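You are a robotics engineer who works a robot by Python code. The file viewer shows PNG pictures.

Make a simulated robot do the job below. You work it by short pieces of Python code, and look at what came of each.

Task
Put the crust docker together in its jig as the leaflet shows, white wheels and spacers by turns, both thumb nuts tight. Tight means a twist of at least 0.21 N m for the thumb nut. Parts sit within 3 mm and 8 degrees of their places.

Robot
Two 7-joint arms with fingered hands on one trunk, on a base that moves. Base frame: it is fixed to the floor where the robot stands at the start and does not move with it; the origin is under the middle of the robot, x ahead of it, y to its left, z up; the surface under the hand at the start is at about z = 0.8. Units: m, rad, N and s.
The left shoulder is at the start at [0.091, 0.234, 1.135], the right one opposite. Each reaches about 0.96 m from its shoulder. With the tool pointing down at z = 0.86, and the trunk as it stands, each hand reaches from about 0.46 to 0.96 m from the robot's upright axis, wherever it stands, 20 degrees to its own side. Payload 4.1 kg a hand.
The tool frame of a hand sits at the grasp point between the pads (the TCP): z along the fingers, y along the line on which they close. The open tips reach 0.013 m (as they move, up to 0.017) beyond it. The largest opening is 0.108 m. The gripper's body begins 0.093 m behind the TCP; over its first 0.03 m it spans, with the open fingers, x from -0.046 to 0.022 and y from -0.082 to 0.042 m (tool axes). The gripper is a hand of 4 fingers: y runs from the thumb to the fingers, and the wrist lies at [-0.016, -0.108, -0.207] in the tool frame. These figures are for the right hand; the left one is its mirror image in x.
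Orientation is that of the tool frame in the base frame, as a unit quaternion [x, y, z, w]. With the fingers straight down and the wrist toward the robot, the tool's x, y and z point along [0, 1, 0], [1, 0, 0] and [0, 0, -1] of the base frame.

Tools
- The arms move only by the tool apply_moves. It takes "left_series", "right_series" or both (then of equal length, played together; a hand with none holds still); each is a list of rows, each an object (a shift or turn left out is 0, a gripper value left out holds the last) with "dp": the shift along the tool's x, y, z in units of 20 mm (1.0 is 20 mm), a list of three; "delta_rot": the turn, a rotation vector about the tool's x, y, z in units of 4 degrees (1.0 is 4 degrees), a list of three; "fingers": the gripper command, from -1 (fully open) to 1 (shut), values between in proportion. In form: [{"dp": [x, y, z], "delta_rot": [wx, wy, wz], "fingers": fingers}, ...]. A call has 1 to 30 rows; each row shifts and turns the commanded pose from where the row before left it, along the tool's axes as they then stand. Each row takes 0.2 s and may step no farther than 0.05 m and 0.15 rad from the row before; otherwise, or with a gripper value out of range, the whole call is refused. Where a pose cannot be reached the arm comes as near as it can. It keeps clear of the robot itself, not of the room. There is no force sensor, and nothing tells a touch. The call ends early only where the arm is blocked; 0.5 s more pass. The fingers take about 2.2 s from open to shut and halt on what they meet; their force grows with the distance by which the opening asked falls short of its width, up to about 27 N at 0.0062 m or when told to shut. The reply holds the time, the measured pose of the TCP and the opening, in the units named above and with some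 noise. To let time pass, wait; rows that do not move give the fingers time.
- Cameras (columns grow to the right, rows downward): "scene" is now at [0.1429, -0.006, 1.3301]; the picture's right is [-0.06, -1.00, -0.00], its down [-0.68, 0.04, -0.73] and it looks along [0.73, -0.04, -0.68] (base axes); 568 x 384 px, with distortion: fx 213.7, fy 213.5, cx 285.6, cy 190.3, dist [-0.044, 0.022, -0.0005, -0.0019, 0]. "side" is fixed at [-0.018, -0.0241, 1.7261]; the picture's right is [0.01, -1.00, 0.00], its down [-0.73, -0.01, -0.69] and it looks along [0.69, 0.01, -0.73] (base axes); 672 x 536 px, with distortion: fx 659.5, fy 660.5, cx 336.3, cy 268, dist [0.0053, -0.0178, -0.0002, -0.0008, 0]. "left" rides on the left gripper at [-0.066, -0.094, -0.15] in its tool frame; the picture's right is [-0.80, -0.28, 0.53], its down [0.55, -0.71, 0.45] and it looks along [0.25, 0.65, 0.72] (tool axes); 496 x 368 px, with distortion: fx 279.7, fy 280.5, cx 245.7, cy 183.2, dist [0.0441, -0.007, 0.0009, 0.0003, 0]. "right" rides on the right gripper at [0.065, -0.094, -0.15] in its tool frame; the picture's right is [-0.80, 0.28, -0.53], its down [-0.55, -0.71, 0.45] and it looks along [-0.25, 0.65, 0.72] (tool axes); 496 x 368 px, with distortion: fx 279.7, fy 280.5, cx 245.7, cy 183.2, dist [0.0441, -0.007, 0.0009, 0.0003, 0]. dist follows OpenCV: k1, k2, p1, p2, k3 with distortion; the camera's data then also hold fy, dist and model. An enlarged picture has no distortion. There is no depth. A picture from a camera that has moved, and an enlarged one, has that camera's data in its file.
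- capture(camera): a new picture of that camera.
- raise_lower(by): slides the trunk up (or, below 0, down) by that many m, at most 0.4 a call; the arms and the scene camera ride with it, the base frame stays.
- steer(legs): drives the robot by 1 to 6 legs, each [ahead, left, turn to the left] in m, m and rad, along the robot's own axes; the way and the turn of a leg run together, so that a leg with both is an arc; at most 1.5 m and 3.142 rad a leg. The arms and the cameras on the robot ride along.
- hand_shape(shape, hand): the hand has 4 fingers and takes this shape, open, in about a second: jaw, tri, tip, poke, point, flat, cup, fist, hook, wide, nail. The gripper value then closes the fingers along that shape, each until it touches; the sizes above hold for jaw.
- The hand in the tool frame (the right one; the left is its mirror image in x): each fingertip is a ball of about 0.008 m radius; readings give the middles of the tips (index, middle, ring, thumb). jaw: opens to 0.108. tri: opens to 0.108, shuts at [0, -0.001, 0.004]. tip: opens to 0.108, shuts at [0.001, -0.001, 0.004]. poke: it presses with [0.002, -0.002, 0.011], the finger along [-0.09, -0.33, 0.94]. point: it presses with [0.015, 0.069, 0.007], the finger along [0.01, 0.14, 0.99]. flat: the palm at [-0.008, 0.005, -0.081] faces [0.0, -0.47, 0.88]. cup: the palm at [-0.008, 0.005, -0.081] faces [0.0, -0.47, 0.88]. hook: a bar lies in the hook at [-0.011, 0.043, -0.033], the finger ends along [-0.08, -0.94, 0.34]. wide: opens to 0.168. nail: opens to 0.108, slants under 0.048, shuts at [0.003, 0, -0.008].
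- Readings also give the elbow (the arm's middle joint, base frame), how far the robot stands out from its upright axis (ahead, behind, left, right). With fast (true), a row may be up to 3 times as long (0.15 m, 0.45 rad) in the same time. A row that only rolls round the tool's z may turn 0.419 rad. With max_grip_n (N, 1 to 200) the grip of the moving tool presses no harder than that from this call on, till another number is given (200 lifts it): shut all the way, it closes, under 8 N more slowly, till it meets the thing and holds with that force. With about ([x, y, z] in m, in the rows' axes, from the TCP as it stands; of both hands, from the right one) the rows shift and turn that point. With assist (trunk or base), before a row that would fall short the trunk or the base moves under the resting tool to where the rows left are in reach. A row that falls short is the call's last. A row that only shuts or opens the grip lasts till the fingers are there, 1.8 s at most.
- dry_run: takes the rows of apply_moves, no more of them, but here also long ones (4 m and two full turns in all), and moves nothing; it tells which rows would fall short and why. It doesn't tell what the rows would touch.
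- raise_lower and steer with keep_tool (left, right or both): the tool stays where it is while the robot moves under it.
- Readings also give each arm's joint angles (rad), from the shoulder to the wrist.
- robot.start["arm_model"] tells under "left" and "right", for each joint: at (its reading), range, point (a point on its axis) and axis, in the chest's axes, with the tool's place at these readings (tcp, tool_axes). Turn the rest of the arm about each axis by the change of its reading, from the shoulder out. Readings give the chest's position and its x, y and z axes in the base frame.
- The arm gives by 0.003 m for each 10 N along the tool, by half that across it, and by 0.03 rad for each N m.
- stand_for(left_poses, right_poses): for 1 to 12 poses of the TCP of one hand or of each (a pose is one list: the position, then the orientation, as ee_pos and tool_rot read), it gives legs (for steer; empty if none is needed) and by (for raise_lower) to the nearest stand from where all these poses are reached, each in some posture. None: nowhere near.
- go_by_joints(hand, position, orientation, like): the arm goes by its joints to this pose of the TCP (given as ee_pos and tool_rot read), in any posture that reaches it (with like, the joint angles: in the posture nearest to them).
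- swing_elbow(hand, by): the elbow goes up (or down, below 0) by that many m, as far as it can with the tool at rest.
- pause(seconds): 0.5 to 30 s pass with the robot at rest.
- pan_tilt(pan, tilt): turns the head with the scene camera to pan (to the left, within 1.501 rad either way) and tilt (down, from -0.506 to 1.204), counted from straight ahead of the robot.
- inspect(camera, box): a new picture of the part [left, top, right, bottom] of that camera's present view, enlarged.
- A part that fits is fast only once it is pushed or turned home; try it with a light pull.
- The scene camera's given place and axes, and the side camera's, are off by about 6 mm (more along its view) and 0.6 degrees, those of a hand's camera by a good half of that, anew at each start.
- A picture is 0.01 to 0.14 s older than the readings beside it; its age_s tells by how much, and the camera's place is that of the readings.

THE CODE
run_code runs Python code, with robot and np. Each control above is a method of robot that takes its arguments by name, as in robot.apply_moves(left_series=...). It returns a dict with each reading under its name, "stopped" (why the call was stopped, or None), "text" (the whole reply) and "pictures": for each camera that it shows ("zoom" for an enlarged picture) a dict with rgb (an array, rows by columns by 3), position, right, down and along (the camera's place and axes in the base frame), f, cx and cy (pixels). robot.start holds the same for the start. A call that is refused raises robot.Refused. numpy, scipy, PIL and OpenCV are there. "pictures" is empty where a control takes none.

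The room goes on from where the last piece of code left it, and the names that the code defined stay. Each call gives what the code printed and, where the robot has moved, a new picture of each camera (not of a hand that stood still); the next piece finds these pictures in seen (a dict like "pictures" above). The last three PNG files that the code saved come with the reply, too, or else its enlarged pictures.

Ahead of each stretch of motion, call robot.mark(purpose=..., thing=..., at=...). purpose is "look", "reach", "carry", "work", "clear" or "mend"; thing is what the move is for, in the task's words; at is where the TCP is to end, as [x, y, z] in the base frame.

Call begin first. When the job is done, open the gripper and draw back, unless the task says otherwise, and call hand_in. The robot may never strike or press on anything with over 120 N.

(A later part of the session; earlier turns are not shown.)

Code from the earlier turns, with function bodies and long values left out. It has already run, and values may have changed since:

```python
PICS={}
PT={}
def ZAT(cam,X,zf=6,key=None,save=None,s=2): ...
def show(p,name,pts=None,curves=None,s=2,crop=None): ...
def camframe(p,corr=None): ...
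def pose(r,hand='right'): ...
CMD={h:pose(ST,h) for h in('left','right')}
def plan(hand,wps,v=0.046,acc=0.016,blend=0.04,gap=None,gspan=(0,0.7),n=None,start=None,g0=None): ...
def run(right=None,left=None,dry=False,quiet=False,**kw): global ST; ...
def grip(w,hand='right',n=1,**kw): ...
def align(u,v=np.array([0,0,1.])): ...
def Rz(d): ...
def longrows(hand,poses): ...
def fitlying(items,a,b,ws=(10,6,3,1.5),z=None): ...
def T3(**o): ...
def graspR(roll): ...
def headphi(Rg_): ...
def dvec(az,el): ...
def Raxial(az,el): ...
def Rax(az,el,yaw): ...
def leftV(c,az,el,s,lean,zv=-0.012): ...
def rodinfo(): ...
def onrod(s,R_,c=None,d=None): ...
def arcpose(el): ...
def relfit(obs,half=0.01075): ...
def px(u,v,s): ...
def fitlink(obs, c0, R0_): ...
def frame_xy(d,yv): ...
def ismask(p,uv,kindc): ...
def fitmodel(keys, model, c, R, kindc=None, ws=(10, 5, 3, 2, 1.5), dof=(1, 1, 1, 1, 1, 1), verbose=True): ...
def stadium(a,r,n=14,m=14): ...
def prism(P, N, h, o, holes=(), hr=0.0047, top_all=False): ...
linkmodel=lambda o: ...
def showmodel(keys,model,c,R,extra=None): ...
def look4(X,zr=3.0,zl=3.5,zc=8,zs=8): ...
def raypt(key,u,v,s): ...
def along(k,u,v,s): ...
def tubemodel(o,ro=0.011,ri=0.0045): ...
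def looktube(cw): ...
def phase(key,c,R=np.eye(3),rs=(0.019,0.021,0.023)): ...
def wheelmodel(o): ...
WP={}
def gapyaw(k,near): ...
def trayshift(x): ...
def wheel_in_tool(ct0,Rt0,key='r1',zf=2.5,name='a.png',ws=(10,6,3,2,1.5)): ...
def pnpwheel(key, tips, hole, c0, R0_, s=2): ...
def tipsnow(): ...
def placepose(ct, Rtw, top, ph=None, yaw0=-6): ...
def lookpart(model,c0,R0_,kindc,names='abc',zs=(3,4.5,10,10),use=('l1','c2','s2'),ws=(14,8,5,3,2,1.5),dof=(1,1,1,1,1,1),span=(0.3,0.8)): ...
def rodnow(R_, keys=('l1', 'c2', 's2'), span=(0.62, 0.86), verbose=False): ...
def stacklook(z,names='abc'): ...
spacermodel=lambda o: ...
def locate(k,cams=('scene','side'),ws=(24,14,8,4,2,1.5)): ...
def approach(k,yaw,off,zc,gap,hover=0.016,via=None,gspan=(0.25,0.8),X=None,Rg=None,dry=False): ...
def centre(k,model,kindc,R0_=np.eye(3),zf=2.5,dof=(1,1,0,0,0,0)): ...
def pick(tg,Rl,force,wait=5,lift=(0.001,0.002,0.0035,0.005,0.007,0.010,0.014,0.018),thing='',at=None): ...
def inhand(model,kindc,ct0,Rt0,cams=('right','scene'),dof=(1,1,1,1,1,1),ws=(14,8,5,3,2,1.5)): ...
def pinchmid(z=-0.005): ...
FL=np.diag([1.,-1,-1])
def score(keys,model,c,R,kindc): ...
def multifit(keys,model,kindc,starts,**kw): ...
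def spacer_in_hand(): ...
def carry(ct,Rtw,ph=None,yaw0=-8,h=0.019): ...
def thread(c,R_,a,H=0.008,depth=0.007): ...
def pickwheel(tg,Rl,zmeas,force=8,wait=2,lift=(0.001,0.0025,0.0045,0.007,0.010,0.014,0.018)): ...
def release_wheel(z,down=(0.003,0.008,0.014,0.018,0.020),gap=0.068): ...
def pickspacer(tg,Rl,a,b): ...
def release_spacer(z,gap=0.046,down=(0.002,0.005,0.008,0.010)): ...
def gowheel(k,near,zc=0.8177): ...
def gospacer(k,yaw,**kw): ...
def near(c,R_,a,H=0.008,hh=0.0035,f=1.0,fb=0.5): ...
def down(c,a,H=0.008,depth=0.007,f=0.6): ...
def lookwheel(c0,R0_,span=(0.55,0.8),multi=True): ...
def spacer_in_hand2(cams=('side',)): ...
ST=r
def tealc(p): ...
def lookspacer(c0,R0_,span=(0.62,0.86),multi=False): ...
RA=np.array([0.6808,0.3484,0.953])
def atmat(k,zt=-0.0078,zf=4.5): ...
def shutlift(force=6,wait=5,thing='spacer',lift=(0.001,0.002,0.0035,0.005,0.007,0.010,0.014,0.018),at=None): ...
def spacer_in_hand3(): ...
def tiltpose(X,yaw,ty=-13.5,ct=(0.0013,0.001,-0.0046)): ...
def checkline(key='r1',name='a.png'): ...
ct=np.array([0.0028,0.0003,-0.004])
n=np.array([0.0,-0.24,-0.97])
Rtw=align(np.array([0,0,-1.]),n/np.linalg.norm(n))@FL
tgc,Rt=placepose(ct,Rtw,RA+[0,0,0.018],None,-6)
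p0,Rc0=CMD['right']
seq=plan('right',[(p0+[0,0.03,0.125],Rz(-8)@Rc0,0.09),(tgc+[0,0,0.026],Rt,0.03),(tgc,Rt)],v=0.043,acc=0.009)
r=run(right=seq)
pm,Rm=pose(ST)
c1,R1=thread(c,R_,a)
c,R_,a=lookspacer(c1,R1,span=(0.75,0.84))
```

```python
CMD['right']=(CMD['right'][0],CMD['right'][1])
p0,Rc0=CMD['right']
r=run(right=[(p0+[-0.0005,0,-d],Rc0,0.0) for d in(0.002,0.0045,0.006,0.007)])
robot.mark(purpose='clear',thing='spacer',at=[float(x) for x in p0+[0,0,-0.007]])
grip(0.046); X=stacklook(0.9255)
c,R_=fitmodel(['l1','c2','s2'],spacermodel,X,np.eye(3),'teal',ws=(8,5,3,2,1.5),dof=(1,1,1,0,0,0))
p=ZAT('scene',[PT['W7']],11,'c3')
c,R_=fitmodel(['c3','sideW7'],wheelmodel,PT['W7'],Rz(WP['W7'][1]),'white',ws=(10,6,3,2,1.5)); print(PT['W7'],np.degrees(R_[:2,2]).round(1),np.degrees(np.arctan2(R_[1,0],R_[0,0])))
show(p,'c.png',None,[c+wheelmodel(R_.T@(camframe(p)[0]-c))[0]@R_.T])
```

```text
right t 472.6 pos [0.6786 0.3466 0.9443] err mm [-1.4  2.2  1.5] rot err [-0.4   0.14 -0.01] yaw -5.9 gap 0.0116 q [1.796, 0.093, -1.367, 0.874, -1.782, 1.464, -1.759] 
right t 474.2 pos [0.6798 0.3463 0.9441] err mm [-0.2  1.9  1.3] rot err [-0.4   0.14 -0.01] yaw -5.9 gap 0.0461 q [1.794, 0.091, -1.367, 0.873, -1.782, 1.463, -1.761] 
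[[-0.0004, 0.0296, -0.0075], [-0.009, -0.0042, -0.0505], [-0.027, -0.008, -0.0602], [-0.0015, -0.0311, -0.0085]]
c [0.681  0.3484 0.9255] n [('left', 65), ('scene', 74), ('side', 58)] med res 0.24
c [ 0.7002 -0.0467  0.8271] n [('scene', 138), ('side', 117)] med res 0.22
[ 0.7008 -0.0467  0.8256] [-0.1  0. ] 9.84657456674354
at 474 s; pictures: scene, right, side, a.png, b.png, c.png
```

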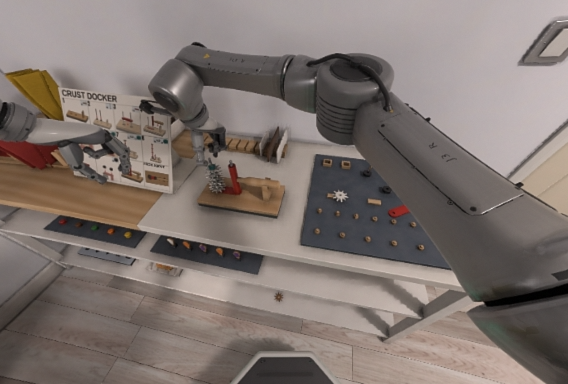

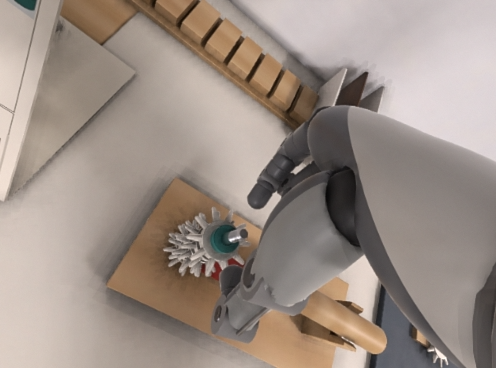

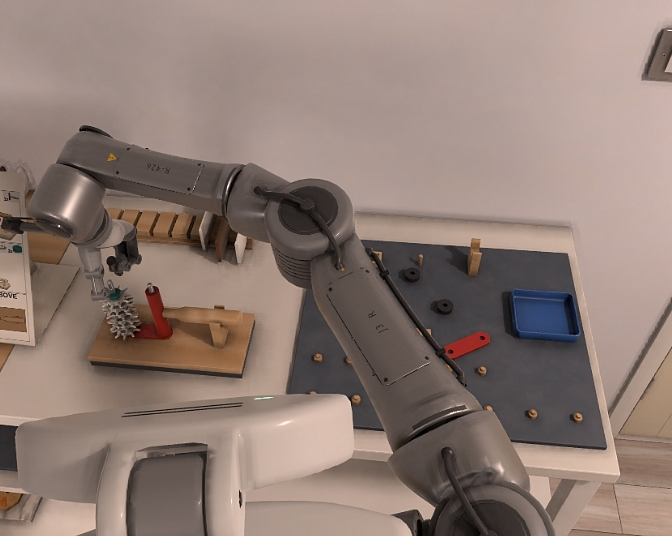

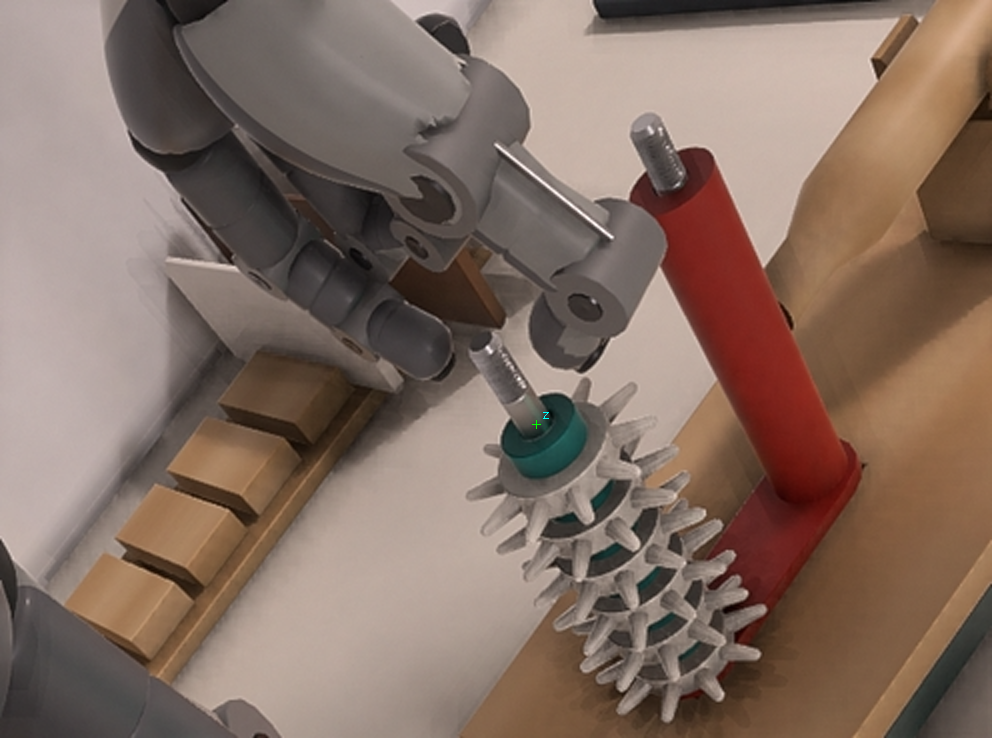

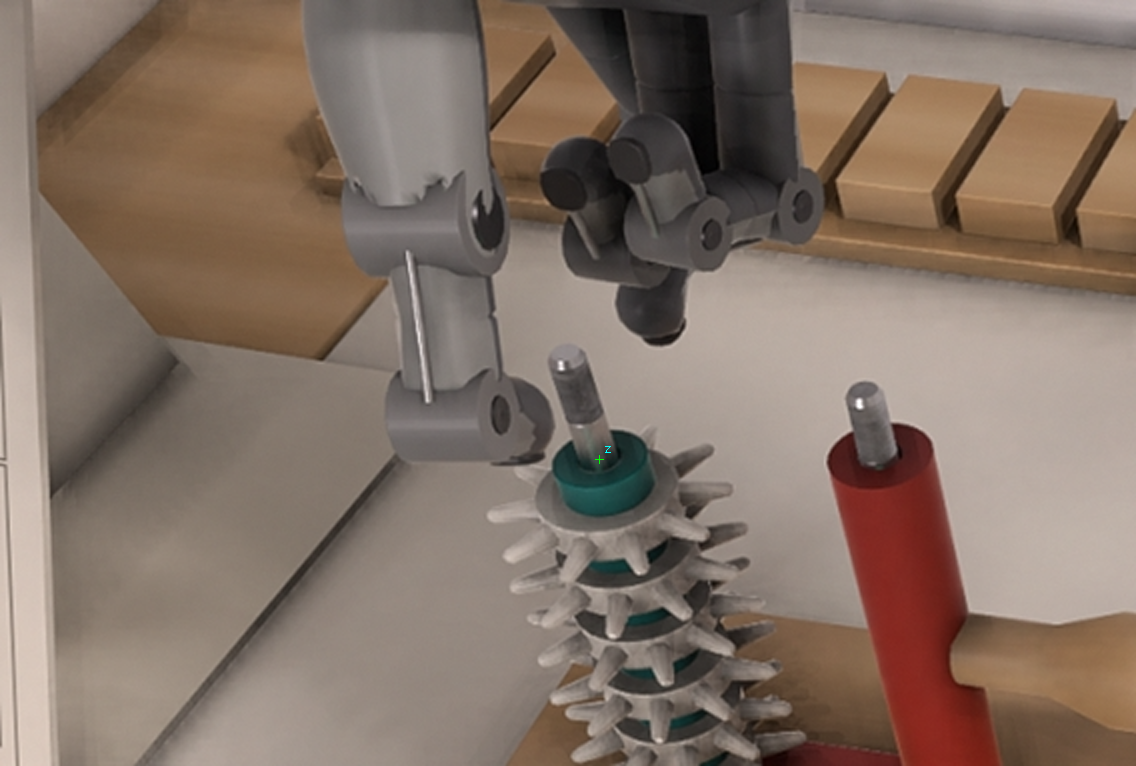

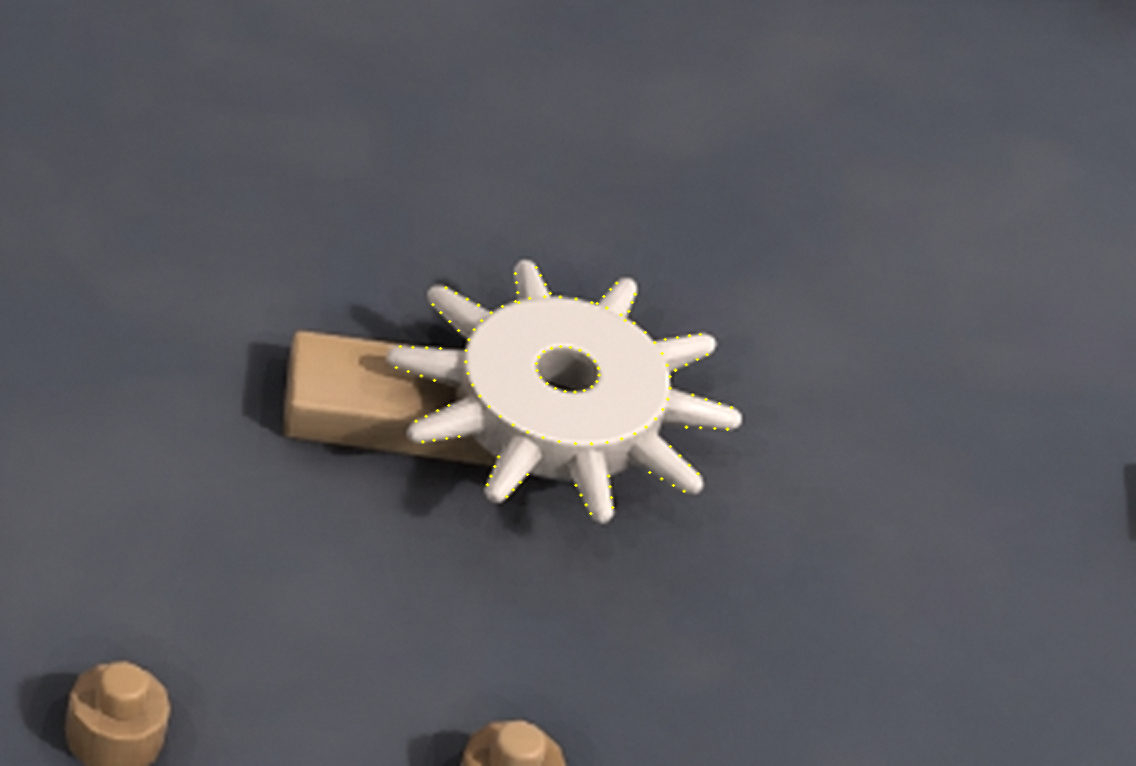

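```python
PT['W7']=np.array([0.7006,-0.0467,0.8262])
tg,Rl,a,b=gowheel('W7',-8,0.8182)
pm,Rm=pose(ST); ZAT('right',[PT['W7']],3.0,'r1'); ZAT('scene',[PT['W7']],11,'c2'); ZAT('side',[PT['W7']],11,'s2')
c,R_=fitmodel(['r1'],wheelmodel,PT['W7'],Rz(9.8),'white',ws=(12,8,5,3,2,1.5),dof=(1,1,1,0,0,1)); print('free',(Rm.T@(c-pm)*1000).round(1),'cam in tool',(Rm.T@(camframe(PICS['r1'])[0]-pm)*1000).round(1))
showmodel(['r1','c2'],wheelmodel,c,R_)
```

```text
right t 477.5 pos [ 0.7004 -0.0465  0.8343] err mm [-2.5  1.9  1.6] rot err [ 0.09  0.07 -0.17] yaw -9.2 gap 0.0463 q [1.48, 1.0, -1.55, 1.927, -2.22, 1.286, -1.452] 
[[-0.0004, 0.0296, -0.0075], [-0.009, -0.0042, -0.0505], [-0.027, -0.008, -0.0602], [-0.0015, -0.0311, -0.0085]]
c [ 0.7012 -0.0473  0.8262] n [('right', 112)] med res 0.15
in tool by hand cam [-0.6  0.9  8.1] by FK [-0.2  0.2  8.1]
c [ 0.7002 -0.0464  0.828 ] n [('right', 115)] med res 0.14
free [ 0.  -0.2  6.3] cam in tool [  63.   -93.2 -154.3]
at 478 s; pictures: scene, right, side, a.png, b.png
```

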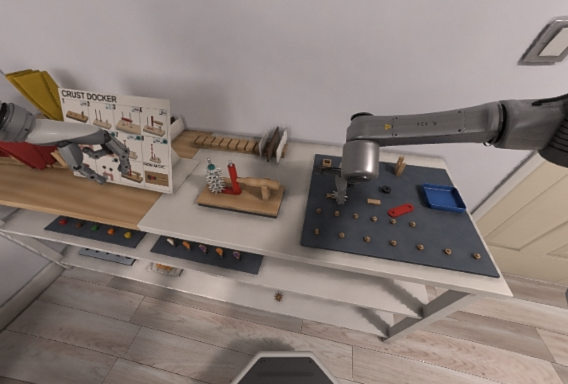

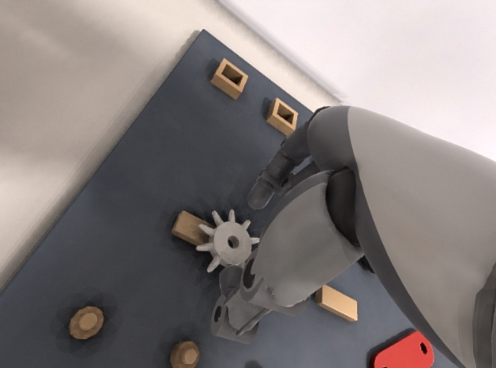

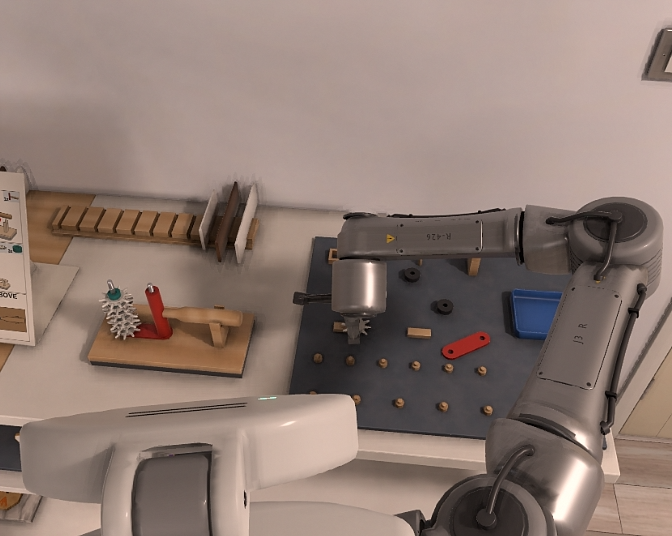

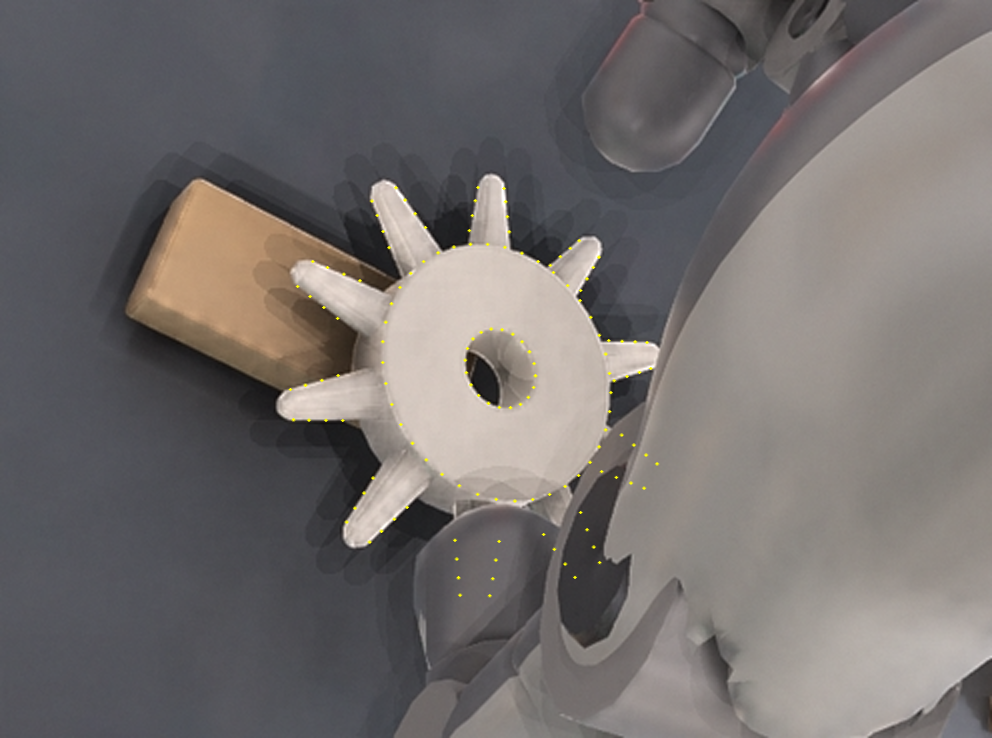

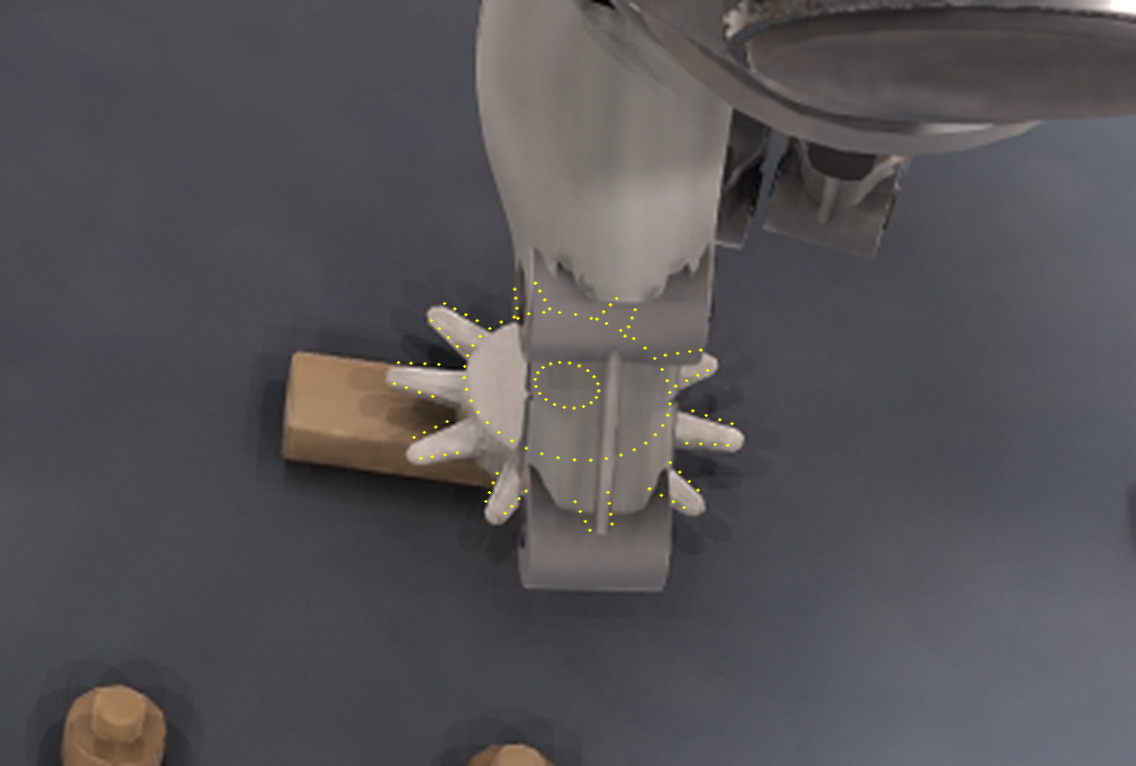

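```python
tg=CMD['right'][0]+Rl@np.array([0.0003,0,0.0154])
r=pickwheel(tg,Rl,0.8186)
def wheel_in_hand(R0w):
    pm,Rm=pose(ST); X=pm+Rm@np.array([0.0005,-0.004,-0.003]); ZAT('right',[X],3.2,'r1'); ZAT('scene',[X],12,'c2')
    starts=[(pm+Rm@np.array([dx,dy,-0.003]),R0w) for dx in(0,0.0015) for dy in(0.001,-0.002,-0.005,-0.008)]
    c,R_=multifit(['r1'],wheelmodel,'white',starts,ws=(14,8,5,3,2,1.5),dof=(1,1,1,1,1,1)); showmodel(['r1','c2'],wheelmodel,c,R_)
    ct,Rtw=Rm.T@(c-pm),Rm.T@R_; print((ct*1000).round(1),np.degrees(Rtw[:2,2]).round(1)); return ct,Rtw
ct,Rtw=wheel_in_hand(Rz(9.8))
```

```text
right t 478.8 pos [ 0.7013 -0.0457  0.8194] err mm [-1.6  2.4  2.1] rot err [ 0.09  0.07 -0.17] yaw -9.2 gap 0.0463 q [1.457, 0.984, -1.559, 1.918, -2.25, 1.279, -1.436] 
[[-0.0004, 0.0296, -0.0075], [-0.009, -0.0042, -0.0505], [-0.027, -0.008, -0.0602], [-0.0015, -0.0311, -0.0085]]
right t 480.3 pos [ 0.7018 -0.046   0.8211] err mm [-1.1  2.1  3.8] rot err [ 0.16 -0.01 -0.24] yaw -9.2 gap 0.0232 q [1.459, 0.986, -1.557, 1.918, -2.25, 1.279, -1.436] 
[[0.0019, 0.0214, -0.0065], [-0.009, -0.0042, -0.0505], [-0.027, -0.008, -0.0602], [0.0004, -0.0233, -0.0081]]
right t 482.4 pos [ 0.7005 -0.0455  0.8373] err mm [-2.4  2.6  2. ] rot err [ 0.09  0.07 -0.17] yaw -9.2 gap 0.0118 q [1.484, 1.002, -1.545, 1.927, -2.215, 1.292, -1.456] 
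[[0.0015, 0.0253, -0.0049], [-0.009, -0.0042, -0.0505], [-0.027, -0.008, -0.0602], [0.0009, -0.0175, -0.0062]]
score 33.1
[ 2.9 -0.6 -9.1] [-3.9 -8.1]
at 482 s; pictures: scene, right, side, a.png, b.png
```

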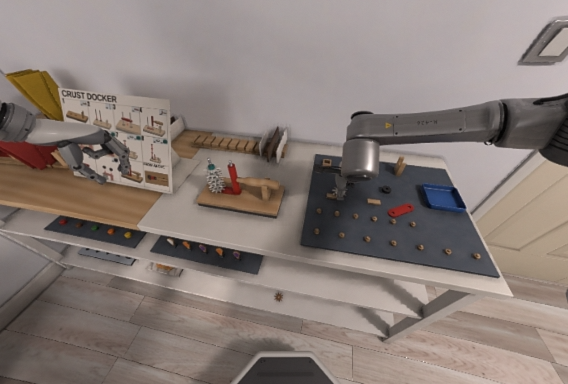

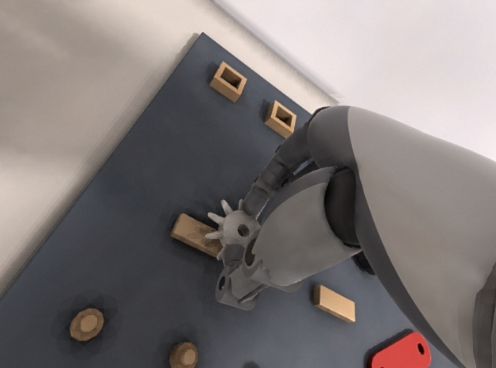

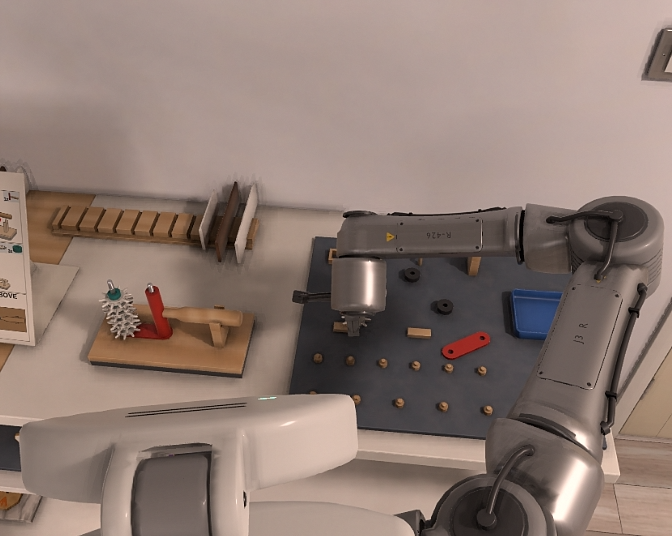

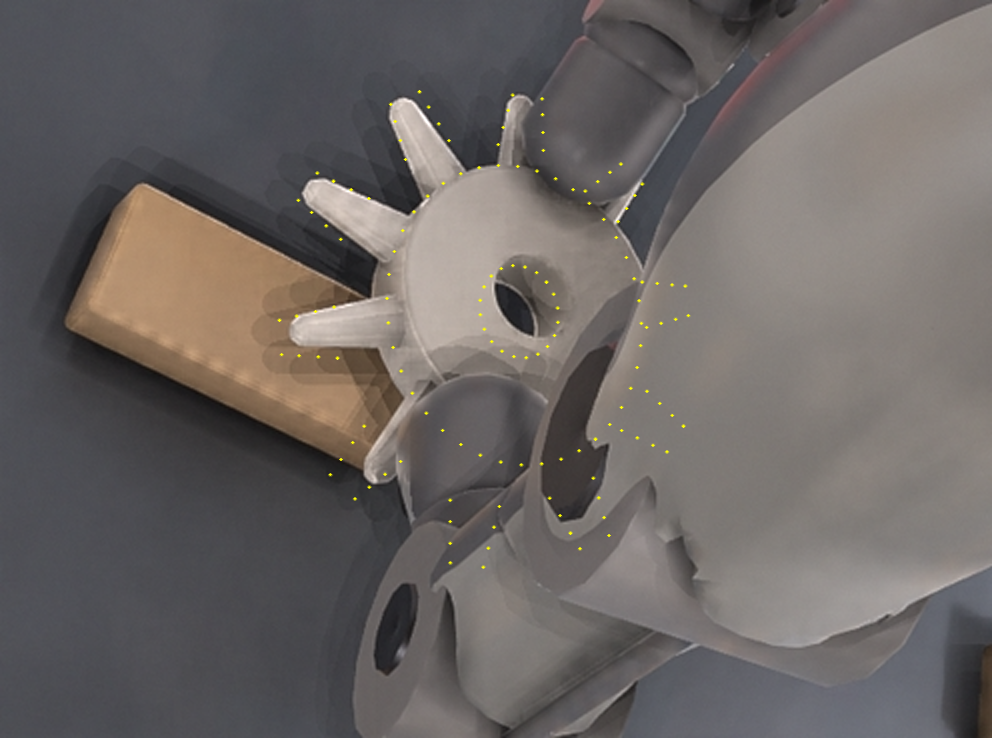

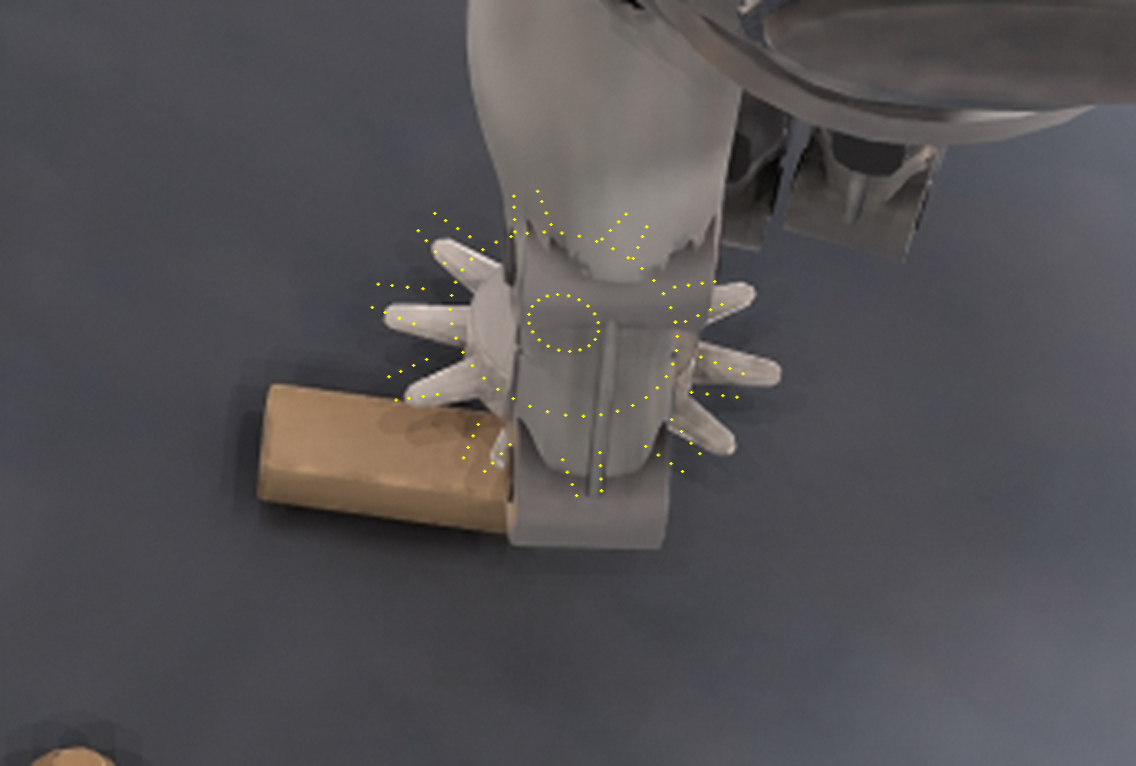

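```python
pm,Rm=pose(ST); ZAT('side',[pm],12,'s2')
starts=[(pm+Rm@np.array([dx,dy,dz]),Rz(9.8)) for dx in(0,0.0015) for dy in(0.003,0.005,0.0075) for dz in(-0.001,-0.003)]
c,R_=multifit(['r1','c2','s2'],wheelmodel,None,starts,ws=(14,8,5,3,2,1.5),dof=(1,1,1,1,1,1)); showmodel(['r1','c2','s2'],wheelmodel,c,R_)
ct,Rtw=Rm.T@(c-pm),Rm.T@R_; print((ct*1000).round(1),np.degrees(Rtw[:2,2]).round(1))
```

```text
score 187.1
[-0.   5.1 -4.1] [3.5 0.4]
at 482 s; pictures: a.png, b.png, c.png
```

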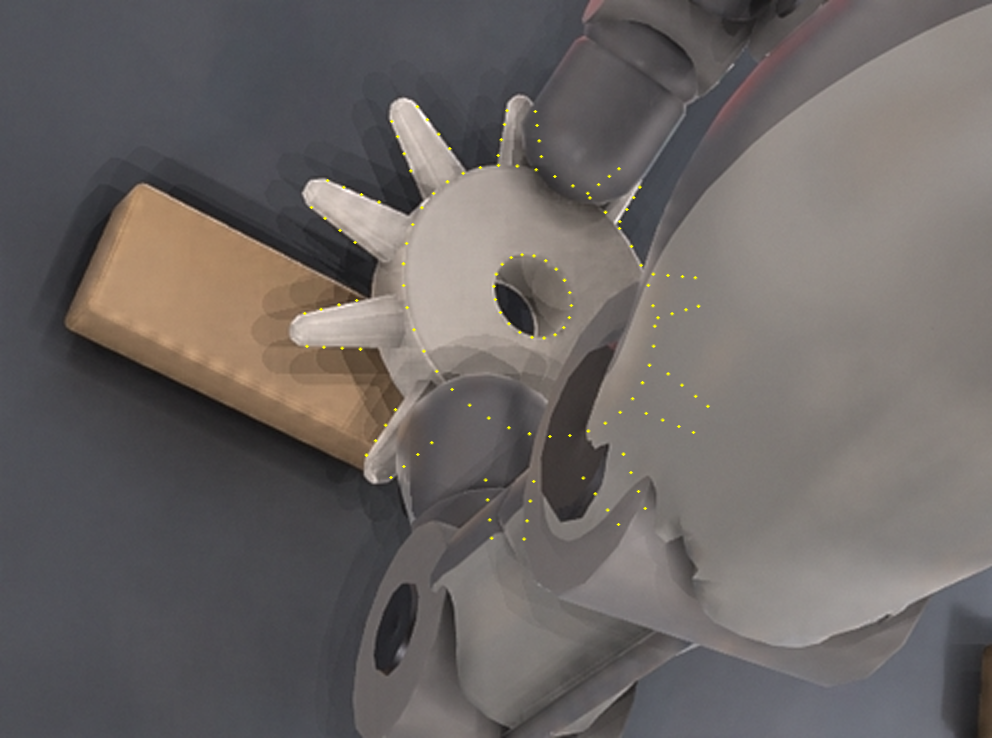

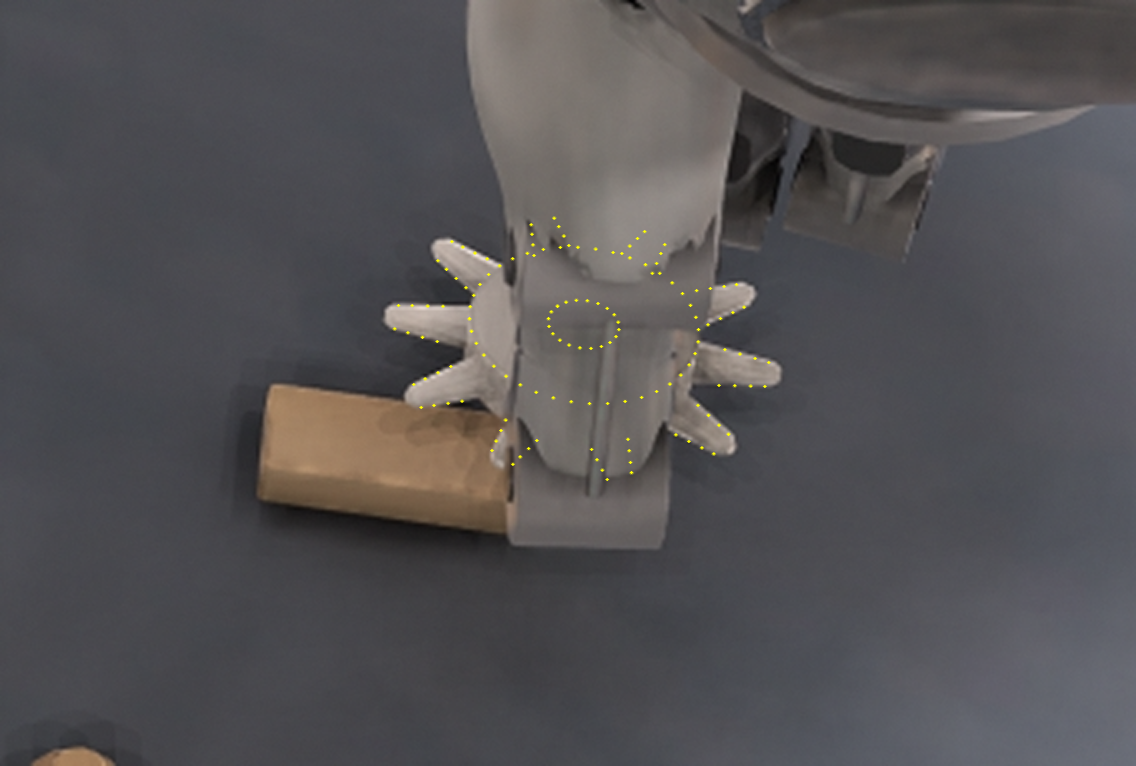

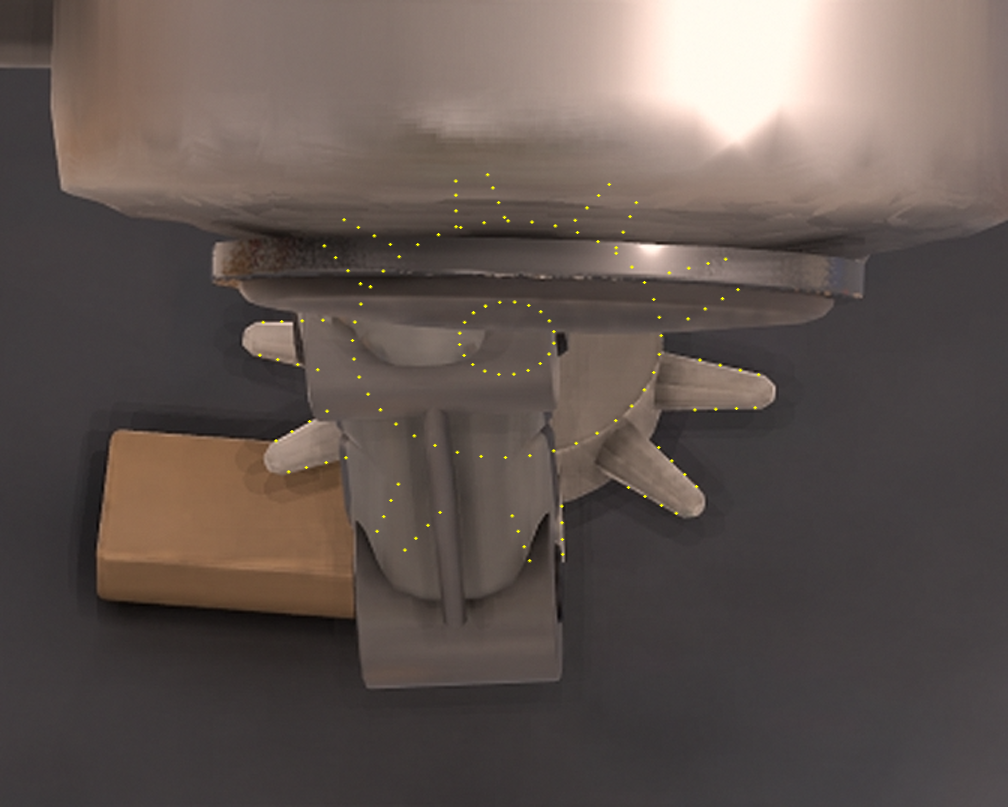

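```python
pm,Rm=carry(ct+[0.0005,0,0.0005],Rtw,15,-6,0.018)
c,R_,a=lookwheel(pm+Rm@ct,Rm@Rtw,span=(0.80,0.88))
```

```text
right t 486.0 pos [0.6743 0.3487 0.9674] err mm [-2.7  2.3  1.3] rot err [-0.05 -0.12  0.02] yaw -2.5 gap 0.0125 q [1.848, 0.154, -1.388, 1.124, -1.962, 1.431, -1.569] 
[[0.0016, 0.0248, -0.0051], [-0.009, -0.0017, -0.0625], [-0.0272, -0.0055, -0.0706], [0.0009, -0.0175, -0.0062]]
score 205.0
rod [0.681  0.3485 0.953 ] bottom-rod [-0.2 -0.2  9.1] tilt [0.5 0.6] phase 15.770296468918447 in tool [ 0.2  6.6 -2.6]
at 486 s; pictures: scene, right, side, a.png, b.png, c.png
```

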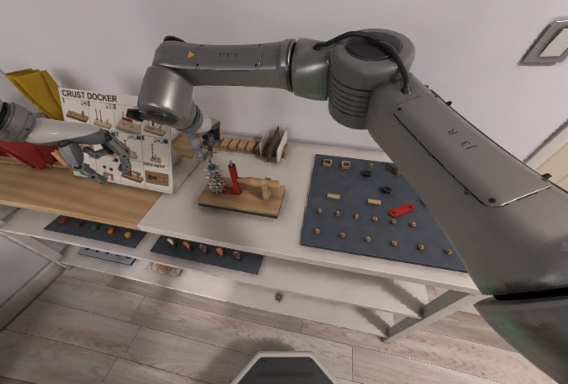

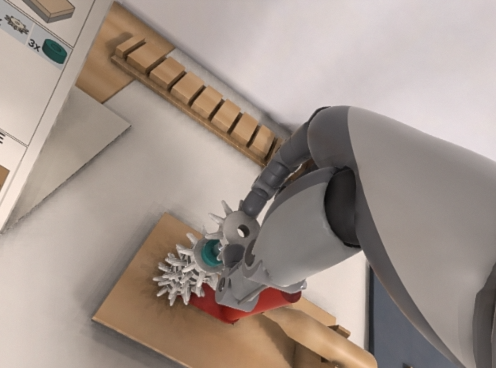

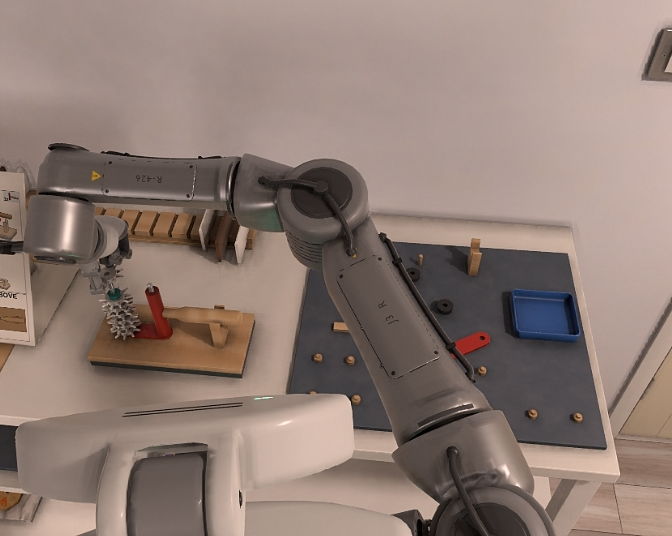

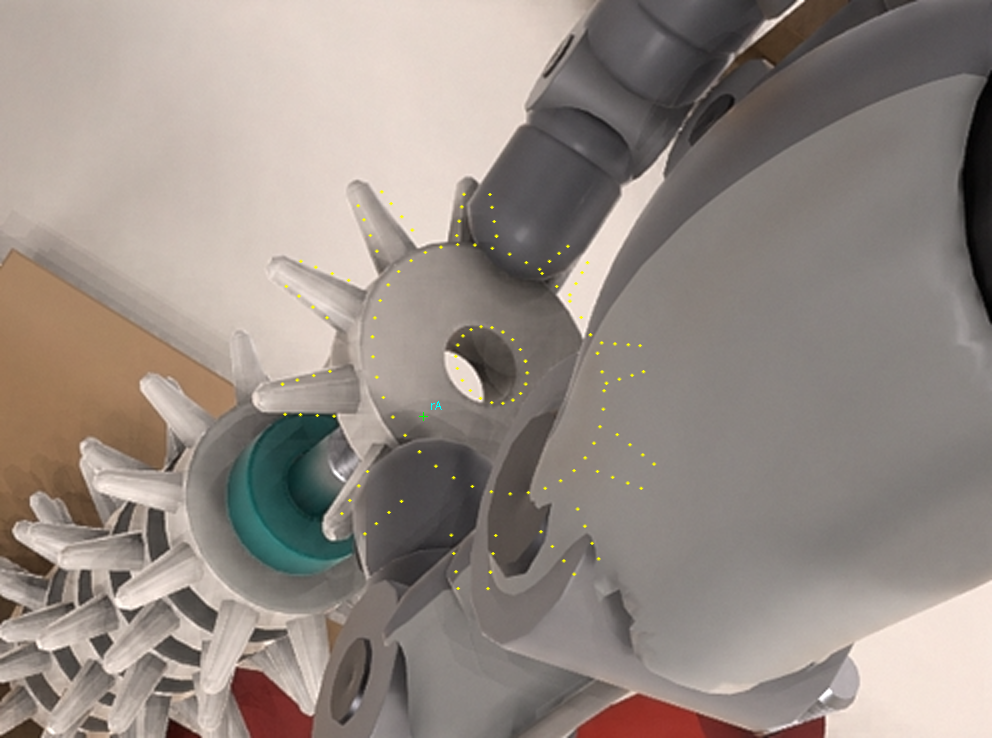

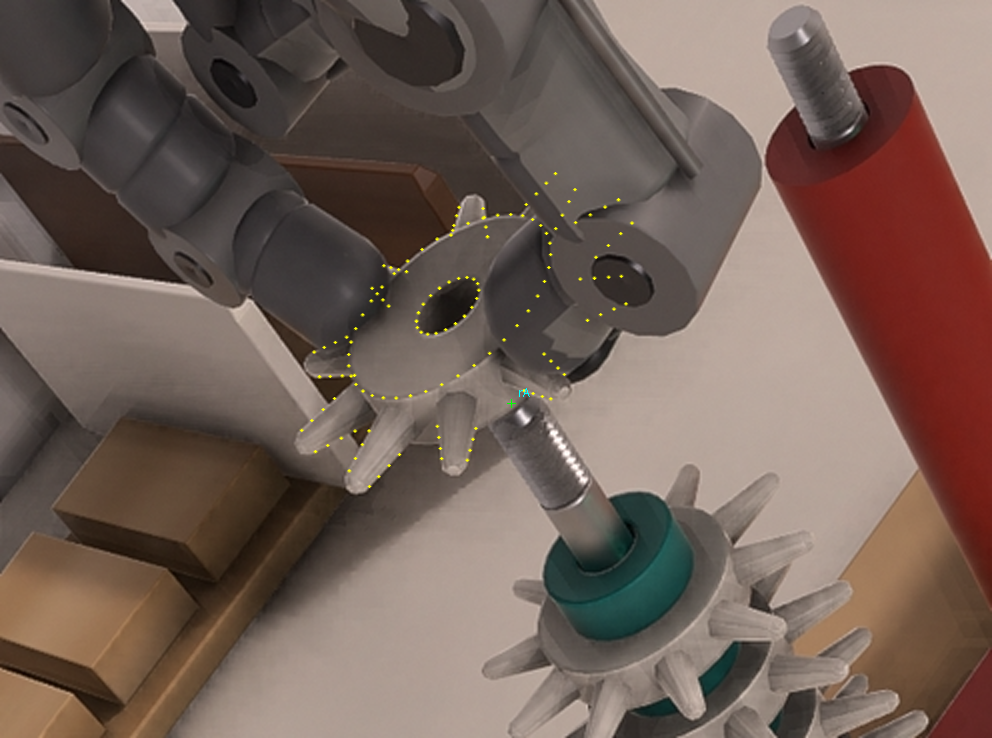

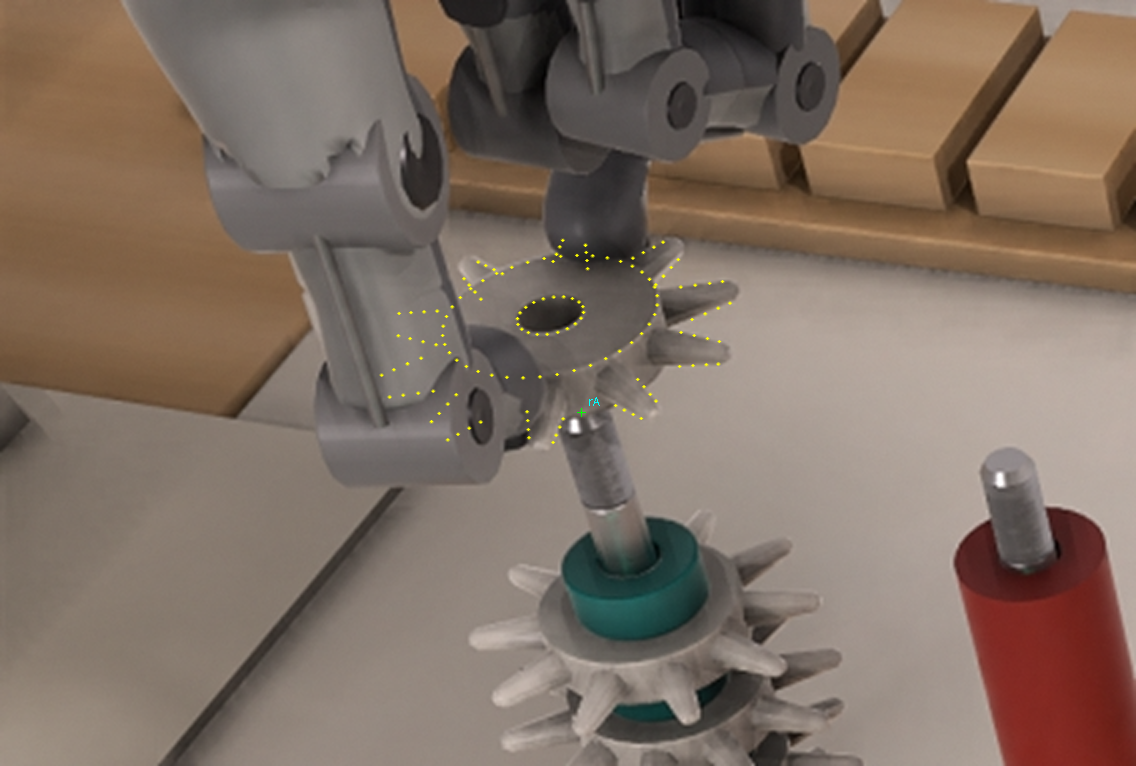

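```python
c1,R1=thread(c,R_,a)
c,R_,a=lookwheel(c1,R1,span=(0.80,0.86),multi=False)
```

```text
right t 488.0 pos [0.6738 0.3491 0.9518] err mm [-3.4  2.6  1.8] rot err [-0.23 -0.06  0.  ] yaw -2.5 gap 0.0125 q [1.829, 0.15, -1.405, 1.14, -1.984, 1.41, -1.538] 
[[0.0016, 0.0248, -0.0051], [-0.009, -0.0017, -0.0625], [-0.0272, -0.0055, -0.0706], [0.0009, -0.0175, -0.0062]]
score 220.7
rod [0.6809 0.3486 0.953 ] bottom-rod [ 0.4 -0.1 -7.3] tilt [-0.2 -0. ] phase 15.652455163301598 in tool [-0.1  7.6 -1.8]
at 488 s; pictures: scene, right, side, a.png, b.png, c.png
```

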